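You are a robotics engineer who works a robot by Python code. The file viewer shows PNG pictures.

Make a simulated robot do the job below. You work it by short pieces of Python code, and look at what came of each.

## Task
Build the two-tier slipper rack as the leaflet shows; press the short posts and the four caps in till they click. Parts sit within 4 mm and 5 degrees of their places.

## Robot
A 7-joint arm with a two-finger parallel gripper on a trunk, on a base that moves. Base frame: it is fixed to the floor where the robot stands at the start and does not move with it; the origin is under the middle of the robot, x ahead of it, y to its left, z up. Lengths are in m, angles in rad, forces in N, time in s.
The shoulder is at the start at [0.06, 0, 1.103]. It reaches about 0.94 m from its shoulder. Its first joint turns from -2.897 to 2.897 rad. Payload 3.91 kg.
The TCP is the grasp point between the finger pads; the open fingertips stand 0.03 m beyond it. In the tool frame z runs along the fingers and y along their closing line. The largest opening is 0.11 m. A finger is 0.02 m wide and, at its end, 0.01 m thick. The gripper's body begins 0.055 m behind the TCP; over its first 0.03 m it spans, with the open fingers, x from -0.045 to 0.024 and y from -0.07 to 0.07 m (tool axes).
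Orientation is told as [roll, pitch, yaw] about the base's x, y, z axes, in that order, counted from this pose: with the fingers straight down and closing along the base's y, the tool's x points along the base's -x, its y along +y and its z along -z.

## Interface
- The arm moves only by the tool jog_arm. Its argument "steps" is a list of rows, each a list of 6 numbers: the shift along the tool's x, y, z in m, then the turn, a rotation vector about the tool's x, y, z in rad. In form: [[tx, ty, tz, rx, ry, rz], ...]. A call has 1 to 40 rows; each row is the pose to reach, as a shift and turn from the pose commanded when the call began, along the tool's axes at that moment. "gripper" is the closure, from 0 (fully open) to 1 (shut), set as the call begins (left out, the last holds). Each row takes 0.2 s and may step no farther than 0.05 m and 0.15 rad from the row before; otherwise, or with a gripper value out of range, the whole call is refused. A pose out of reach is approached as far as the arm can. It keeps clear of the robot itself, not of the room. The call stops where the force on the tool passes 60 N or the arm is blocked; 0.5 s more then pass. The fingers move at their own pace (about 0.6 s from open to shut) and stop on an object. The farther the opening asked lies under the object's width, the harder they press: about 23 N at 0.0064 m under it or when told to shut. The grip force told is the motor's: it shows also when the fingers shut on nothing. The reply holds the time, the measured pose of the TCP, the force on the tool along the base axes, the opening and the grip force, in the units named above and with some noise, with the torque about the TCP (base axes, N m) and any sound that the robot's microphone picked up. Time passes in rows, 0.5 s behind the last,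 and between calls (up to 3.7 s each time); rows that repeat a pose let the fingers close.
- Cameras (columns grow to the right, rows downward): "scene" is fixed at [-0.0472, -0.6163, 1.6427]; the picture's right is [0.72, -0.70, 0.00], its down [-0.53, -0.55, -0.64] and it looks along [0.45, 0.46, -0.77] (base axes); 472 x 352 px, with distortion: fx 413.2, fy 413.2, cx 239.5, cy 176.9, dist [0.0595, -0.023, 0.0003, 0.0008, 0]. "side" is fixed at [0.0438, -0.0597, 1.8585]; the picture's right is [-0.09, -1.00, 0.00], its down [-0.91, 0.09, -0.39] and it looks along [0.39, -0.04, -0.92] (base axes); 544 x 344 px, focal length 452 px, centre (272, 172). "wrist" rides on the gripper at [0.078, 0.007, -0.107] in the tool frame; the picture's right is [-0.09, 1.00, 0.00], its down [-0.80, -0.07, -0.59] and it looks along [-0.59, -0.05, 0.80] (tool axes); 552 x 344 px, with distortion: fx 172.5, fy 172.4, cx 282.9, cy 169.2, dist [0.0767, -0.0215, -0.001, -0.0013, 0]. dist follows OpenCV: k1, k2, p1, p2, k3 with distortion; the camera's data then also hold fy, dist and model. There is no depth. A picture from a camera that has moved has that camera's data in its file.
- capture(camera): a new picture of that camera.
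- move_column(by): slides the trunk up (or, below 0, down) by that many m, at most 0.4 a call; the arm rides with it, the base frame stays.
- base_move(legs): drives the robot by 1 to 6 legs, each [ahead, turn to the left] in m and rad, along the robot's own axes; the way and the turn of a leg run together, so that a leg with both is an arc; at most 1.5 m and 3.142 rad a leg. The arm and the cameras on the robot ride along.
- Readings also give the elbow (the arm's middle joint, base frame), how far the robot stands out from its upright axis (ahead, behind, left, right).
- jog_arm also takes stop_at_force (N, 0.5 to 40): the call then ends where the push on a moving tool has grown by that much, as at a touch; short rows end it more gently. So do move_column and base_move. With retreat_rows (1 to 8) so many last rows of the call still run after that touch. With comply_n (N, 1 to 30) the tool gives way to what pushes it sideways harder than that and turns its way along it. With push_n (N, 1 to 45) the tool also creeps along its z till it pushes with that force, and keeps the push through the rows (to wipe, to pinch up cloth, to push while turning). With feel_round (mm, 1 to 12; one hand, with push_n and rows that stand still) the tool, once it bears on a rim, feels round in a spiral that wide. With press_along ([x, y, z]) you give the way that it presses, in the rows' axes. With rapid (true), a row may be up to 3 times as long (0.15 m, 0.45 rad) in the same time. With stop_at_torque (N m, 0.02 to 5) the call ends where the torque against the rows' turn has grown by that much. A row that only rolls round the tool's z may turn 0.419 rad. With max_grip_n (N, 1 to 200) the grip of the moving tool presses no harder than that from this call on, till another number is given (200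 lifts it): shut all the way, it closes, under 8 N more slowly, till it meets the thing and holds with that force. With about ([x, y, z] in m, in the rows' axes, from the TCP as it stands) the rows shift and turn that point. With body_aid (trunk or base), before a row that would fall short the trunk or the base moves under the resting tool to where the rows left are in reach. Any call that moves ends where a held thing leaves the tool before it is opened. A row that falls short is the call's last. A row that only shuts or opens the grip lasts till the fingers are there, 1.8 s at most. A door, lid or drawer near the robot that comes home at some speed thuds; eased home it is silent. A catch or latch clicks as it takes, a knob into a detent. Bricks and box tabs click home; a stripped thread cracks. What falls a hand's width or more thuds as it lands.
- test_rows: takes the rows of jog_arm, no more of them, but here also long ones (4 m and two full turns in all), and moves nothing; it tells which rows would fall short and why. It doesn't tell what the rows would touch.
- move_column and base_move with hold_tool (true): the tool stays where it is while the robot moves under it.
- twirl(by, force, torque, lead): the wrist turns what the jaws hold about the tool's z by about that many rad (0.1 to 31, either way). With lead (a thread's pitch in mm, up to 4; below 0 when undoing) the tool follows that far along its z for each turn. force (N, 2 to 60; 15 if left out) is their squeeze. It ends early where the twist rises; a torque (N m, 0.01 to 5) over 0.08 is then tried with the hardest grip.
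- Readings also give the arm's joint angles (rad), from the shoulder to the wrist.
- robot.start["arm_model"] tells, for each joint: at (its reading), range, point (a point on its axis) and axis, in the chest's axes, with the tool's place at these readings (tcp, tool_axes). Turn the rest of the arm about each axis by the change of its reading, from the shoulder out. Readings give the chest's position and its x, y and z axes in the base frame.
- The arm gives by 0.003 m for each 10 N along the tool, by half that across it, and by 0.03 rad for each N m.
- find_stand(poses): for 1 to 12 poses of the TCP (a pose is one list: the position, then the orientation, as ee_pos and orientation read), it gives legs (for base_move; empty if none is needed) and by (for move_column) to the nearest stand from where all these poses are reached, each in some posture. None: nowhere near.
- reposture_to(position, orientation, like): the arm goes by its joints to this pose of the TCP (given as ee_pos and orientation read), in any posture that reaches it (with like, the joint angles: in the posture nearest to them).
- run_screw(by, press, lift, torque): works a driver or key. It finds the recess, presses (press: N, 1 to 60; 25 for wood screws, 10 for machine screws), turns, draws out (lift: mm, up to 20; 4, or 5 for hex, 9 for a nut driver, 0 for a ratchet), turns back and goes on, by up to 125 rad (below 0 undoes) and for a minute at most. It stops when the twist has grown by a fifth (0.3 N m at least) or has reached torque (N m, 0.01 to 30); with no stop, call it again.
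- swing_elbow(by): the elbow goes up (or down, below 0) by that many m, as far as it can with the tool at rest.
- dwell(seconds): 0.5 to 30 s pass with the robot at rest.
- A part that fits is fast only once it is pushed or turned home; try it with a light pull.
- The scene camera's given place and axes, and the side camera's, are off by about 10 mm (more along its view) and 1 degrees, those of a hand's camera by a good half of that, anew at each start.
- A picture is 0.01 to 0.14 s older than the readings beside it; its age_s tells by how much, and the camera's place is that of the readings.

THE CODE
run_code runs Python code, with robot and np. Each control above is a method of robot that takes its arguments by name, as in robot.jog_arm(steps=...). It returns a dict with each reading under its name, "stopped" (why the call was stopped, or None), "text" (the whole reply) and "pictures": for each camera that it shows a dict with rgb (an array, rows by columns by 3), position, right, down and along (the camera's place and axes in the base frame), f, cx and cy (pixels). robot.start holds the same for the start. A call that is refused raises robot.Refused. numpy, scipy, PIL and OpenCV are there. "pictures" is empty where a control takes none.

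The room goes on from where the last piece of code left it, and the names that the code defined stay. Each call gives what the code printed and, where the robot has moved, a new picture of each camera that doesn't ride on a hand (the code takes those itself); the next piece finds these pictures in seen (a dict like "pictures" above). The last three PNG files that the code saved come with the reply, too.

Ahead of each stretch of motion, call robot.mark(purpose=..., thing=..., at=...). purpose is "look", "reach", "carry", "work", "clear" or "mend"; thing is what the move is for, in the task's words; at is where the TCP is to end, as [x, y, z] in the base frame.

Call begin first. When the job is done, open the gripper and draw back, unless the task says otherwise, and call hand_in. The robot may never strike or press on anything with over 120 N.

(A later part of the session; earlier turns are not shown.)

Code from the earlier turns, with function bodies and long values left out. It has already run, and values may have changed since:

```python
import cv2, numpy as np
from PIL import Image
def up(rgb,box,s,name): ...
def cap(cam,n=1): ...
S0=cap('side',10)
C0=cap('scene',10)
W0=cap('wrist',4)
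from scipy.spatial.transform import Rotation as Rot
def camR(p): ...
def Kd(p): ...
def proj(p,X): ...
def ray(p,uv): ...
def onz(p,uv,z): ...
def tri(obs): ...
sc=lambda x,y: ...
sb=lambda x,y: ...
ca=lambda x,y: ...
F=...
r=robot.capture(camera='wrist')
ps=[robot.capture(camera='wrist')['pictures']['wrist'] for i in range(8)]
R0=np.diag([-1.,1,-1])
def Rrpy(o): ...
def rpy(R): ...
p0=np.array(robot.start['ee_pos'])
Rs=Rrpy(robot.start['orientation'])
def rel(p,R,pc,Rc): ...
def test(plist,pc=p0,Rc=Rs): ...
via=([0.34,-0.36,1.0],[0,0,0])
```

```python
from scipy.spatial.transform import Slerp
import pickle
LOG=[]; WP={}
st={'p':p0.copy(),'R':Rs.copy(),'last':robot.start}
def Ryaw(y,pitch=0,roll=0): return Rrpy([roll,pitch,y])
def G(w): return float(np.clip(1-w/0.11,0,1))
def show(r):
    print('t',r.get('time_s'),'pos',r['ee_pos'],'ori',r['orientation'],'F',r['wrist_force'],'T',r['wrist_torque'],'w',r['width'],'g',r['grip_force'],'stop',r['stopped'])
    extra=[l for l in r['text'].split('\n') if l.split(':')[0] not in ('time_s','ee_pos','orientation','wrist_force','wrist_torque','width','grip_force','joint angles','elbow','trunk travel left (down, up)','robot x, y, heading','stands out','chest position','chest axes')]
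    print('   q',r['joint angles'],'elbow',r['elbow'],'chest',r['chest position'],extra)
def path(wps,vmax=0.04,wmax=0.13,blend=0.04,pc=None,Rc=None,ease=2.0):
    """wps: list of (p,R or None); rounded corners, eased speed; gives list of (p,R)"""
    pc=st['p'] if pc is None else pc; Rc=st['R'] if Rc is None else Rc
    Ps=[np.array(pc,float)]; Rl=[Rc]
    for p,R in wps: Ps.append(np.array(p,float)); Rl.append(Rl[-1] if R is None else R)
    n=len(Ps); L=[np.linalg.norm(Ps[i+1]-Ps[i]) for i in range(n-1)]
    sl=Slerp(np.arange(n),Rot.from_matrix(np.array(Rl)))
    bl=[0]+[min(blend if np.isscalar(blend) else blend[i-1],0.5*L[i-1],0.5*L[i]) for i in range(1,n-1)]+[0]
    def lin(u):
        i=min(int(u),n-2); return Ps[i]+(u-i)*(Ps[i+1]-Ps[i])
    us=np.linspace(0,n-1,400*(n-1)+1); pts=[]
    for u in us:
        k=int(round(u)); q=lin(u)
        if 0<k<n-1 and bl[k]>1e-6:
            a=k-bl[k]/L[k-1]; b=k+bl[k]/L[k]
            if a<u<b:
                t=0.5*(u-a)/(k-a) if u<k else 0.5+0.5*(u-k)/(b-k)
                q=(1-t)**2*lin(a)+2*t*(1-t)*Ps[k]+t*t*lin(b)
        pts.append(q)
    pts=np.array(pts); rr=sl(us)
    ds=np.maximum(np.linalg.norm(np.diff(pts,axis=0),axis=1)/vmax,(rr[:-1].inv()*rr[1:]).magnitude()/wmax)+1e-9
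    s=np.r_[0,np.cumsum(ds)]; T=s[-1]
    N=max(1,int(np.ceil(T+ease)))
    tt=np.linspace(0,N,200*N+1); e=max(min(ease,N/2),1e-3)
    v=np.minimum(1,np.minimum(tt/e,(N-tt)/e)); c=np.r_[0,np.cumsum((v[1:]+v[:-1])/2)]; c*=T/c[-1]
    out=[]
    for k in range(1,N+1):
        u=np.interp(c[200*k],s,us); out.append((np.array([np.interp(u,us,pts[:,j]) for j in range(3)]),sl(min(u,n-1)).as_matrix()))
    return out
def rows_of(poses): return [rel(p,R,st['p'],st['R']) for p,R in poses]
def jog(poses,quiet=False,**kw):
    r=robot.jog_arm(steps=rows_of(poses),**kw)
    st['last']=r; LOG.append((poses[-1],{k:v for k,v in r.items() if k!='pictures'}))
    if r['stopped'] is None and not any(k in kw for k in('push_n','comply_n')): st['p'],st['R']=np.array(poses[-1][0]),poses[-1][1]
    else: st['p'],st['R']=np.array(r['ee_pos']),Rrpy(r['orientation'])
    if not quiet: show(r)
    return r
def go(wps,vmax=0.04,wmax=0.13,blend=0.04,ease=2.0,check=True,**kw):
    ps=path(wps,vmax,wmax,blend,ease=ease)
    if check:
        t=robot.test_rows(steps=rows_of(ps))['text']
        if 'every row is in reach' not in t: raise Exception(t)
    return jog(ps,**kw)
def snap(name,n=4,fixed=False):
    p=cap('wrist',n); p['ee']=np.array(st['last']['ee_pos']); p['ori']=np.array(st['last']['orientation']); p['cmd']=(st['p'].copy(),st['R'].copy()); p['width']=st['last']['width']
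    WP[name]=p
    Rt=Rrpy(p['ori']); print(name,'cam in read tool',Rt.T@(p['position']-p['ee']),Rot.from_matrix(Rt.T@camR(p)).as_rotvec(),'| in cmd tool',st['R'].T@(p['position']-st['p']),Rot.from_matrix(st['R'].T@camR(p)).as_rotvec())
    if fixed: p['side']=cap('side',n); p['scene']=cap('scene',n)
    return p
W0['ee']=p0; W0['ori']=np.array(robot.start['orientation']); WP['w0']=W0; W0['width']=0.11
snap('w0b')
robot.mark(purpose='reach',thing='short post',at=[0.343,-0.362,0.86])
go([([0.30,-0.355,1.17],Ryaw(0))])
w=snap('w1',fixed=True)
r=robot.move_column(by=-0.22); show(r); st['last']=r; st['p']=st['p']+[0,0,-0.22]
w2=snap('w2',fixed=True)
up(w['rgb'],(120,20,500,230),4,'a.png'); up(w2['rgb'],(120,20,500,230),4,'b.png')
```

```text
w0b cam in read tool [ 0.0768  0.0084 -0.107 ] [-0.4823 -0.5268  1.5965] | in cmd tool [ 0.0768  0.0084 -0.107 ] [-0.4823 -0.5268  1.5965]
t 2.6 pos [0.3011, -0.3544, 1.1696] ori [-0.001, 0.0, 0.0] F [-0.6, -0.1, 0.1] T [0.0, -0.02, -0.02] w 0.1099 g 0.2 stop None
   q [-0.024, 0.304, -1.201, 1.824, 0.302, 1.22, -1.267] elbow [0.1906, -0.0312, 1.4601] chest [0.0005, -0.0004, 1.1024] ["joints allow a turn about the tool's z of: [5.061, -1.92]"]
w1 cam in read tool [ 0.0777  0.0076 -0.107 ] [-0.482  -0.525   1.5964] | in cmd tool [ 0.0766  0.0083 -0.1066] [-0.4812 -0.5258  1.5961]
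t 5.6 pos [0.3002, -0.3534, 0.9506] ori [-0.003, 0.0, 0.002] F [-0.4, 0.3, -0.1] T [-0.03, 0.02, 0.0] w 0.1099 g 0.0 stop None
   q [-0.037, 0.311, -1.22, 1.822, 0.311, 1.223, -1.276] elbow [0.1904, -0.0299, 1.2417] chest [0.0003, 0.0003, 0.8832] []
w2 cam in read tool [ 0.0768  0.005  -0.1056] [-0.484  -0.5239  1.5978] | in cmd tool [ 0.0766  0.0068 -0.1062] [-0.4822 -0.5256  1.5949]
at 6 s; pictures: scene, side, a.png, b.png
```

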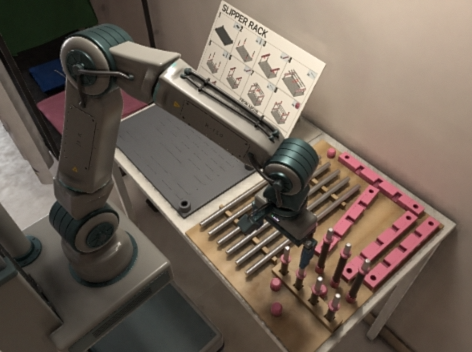

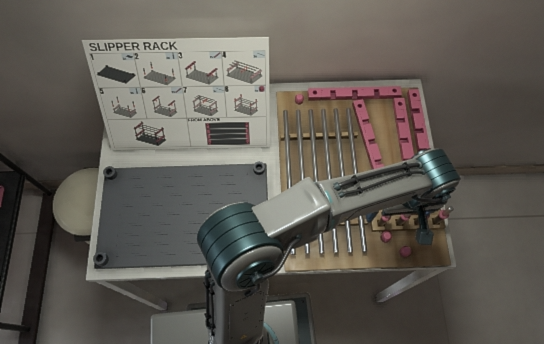

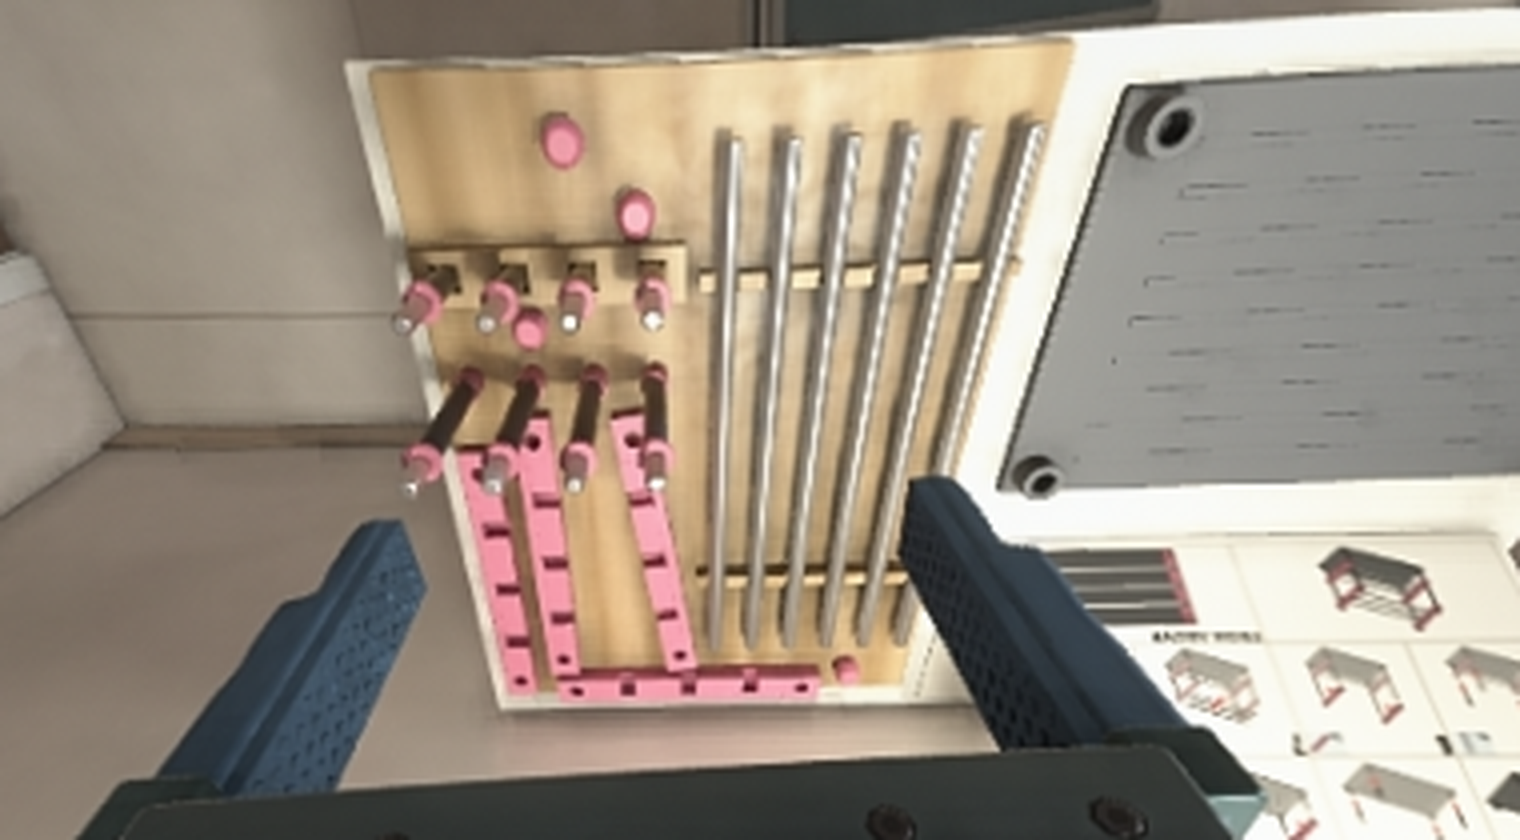

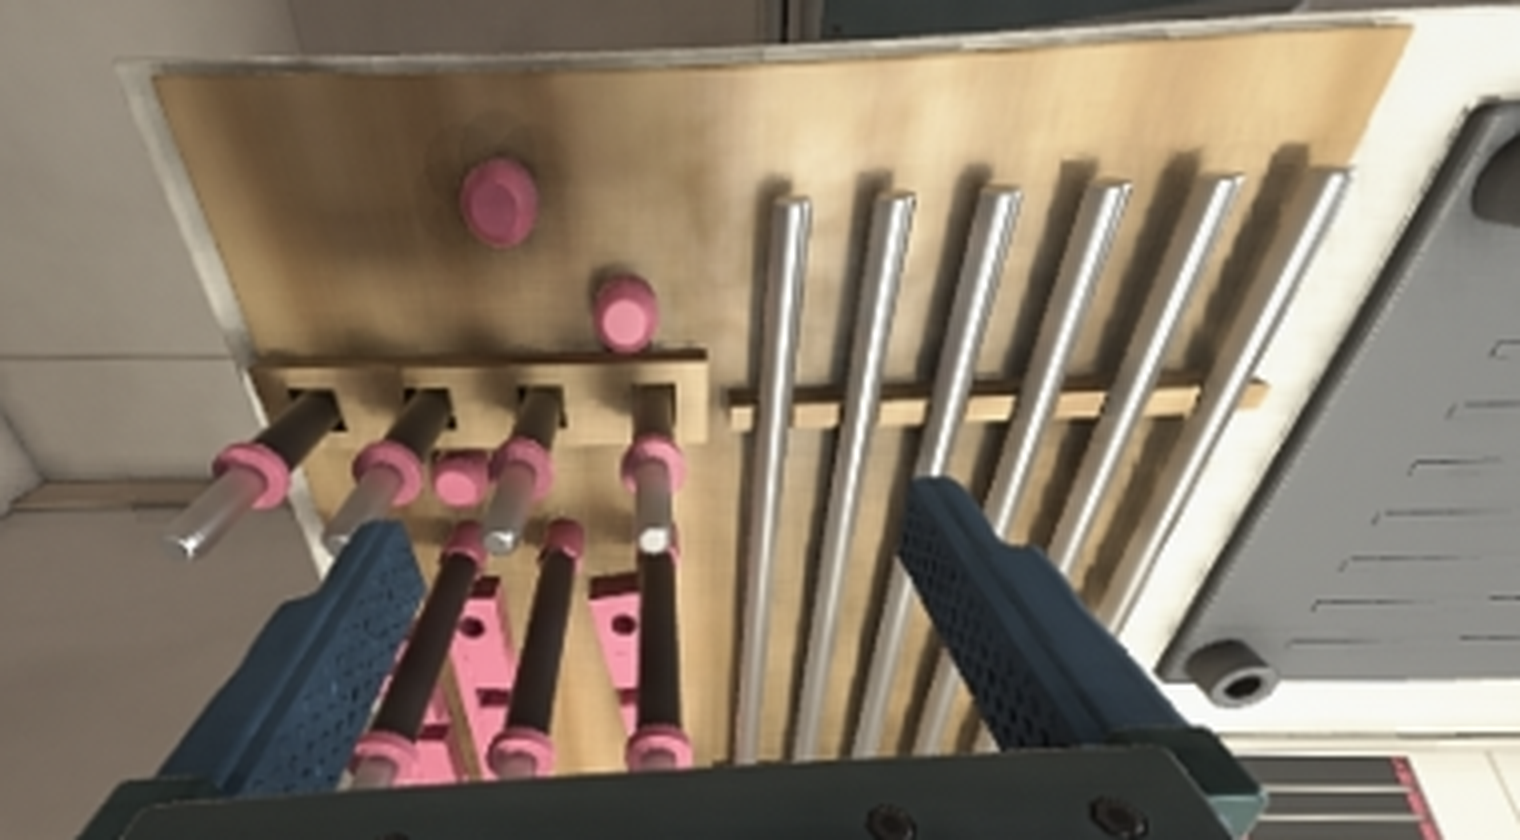

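```python
from PIL import ImageDraw
def zoom(p,box,s,name=None,pts=None,lines=None,gain=1.0,gamma=1.0,grid=10):
    """zoom with ticks in source pixel coordinates (pixel centres at whole numbers)"""
    x0,y0,x1,y1=[int(v) for v in box]
    H,Wd=p['rgb'].shape[:2]; x0=max(x0,0);y0=max(y0,0);x1=min(x1,Wd);y1=min(y1,H)
    a=p.get('f32',p['rgb'].astype(np.float32))[y0:y1,x0:x1]
    a=cv2.resize(a,None,fx=s,fy=s,interpolation=cv2.INTER_CUBIC)
    a=(np.clip(a*gain/255,0,1)**gamma*255).astype(np.uint8)
    im=Image.fromarray(a); d=ImageDraw.Draw(im)
    f=lambda u,v:((u-x0+.5)*s-.5,(v-y0+.5)*s-.5)
    if grid:
        for u in range((x0//grid+1)*grid,x1,grid):
            X=f(u,0)[0]; d.line([X,0,X,6],fill=(255,255,0)); d.text((X+2,6),str(u),fill=(255,255,0))
        for v in range((y0//grid+1)*grid,y1,grid):
            Y=f(0,v)[1]; d.line([0,Y,6,Y],fill=(255,255,0)); d.text((8,Y-5),str(v),fill=(255,255,0))
    if pts is not None:
        for u,v in pts:
            X,Y=f(u,v); d.line([X-5,Y,X+5,Y],fill=(0,255,0)); d.line([X,Y-5,X,Y+5],fill=(0,255,0))
    for l in (lines or []):
        d.line([f(u,v) for u,v in l],fill=(0,255,255),width=1)
    if name: im.save(name)
    return im
def unz(box,s): return lambda X,Y:(box[0]+(X+.5)/s-.5,box[1]+(Y+.5)/s-.5)
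w1=WP['w1']; w2=WP['w2']
def tool2w(p,X): return p['cmd'][0]+np.atleast_2d(X)@p['cmd'][1].T
ls=[]
for sy in(-1,1):
    c=np.array([[.01,sy*.055,-.02],[.01,sy*.055,.03],[-.01,sy*.055,.03],[-.01,sy*.055,-.02]]); ls.append(proj(w1,tool2w(w1,c)))
    c=np.array([[.01,sy*.055,.03],[.01,sy*.065,.03],[.01,sy*.065,0.01]]); ls.append(proj(w1,tool2w(w1,c)))
zoom(w1,(155,130,420,230),6,'a.png',lines=ls,gamma=0.6)
zoom(w1,(205,40,335,200),9,'b.png')
zoom(w2,(150,50,310,220),9,'c.png')
```

```text
at 6 s; pictures: a.png, b.png, c.png
```

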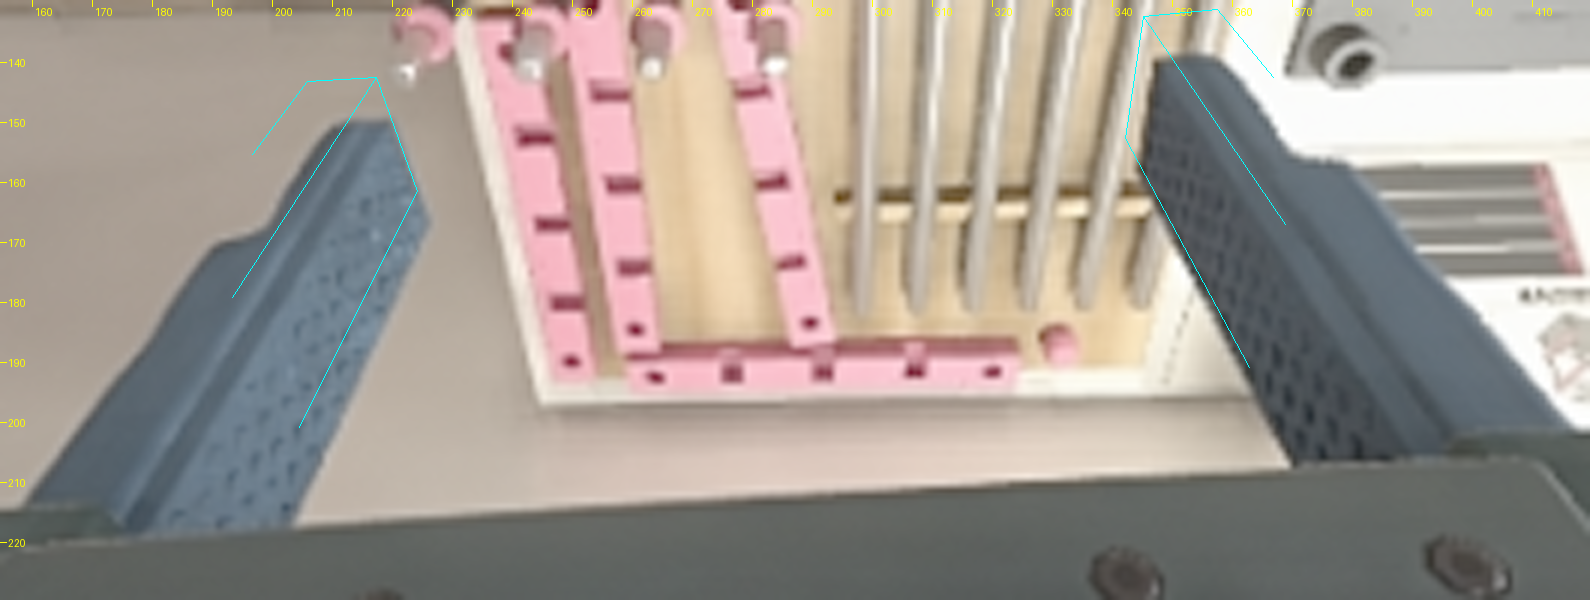

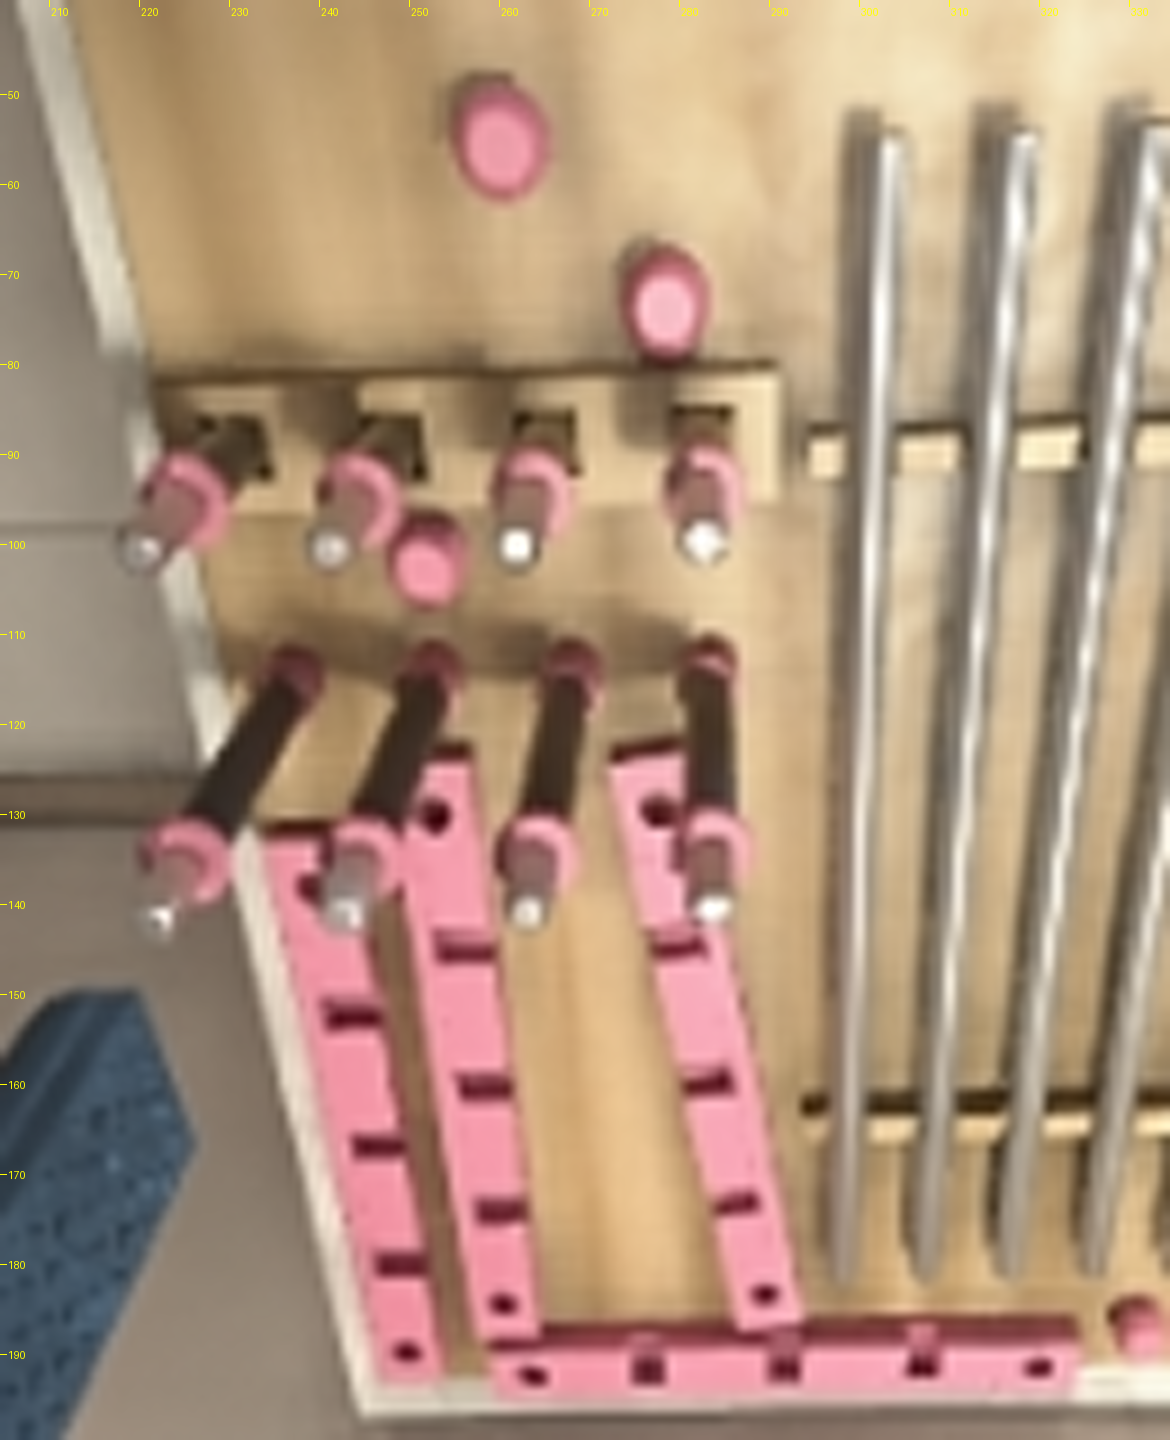

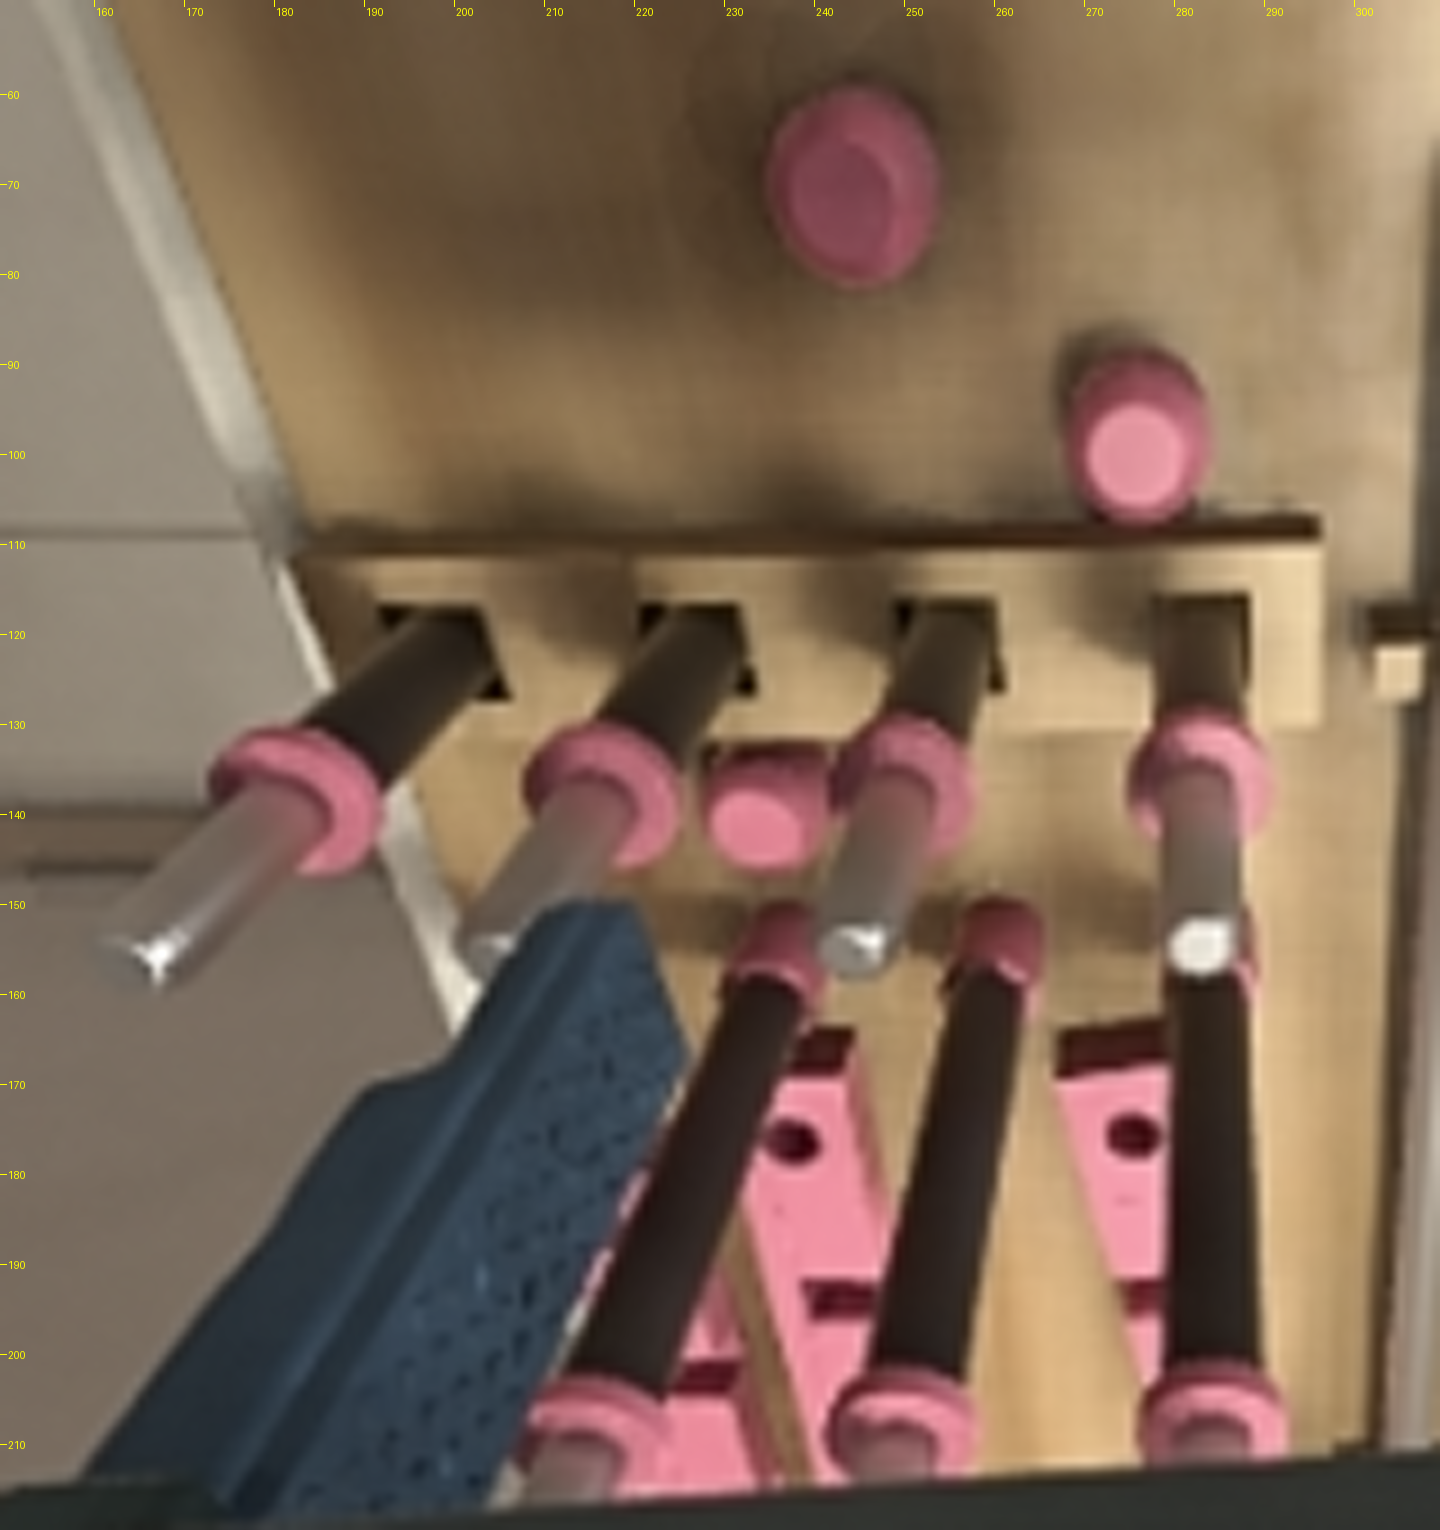

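```python
def tile(ims,name,cols=2):
    w=max(i.width for i in ims); h=max(i.height for i in ims); rows=(len(ims)+cols-1)//cols
    o=Image.new('RGB',(w*cols,h*rows))
    for k,i in enumerate(ims): o.paste(i,((k%cols)*w,(k//cols)*h))
    o.save(name)
tile([zoom(W0,(200,140,240,180),16,gamma=.6,grid=5),zoom(W0,(335,130,375,170),16,gamma=.6,grid=5),zoom(w2,(200,140,240,180),16,gamma=.6,grid=5),zoom(w2,(335,130,375,170),16,gamma=.6,grid=5)],'a.png')
tile([zoom(w1,(395,35,430,70),14,grid=5),zoom(w1,(362,122,397,157),14,grid=5),zoom(w2,(410,170,445,205),14,grid=5),zoom(w1,(482,10,552,80),7),zoom(w1,(460,100,530,170),7)],'b.png',3)
zoom(w1,(0,0,552,344),3,'c.png',grid=50)
```

```text
at 6 s; pictures: a.png, b.png, c.png
```

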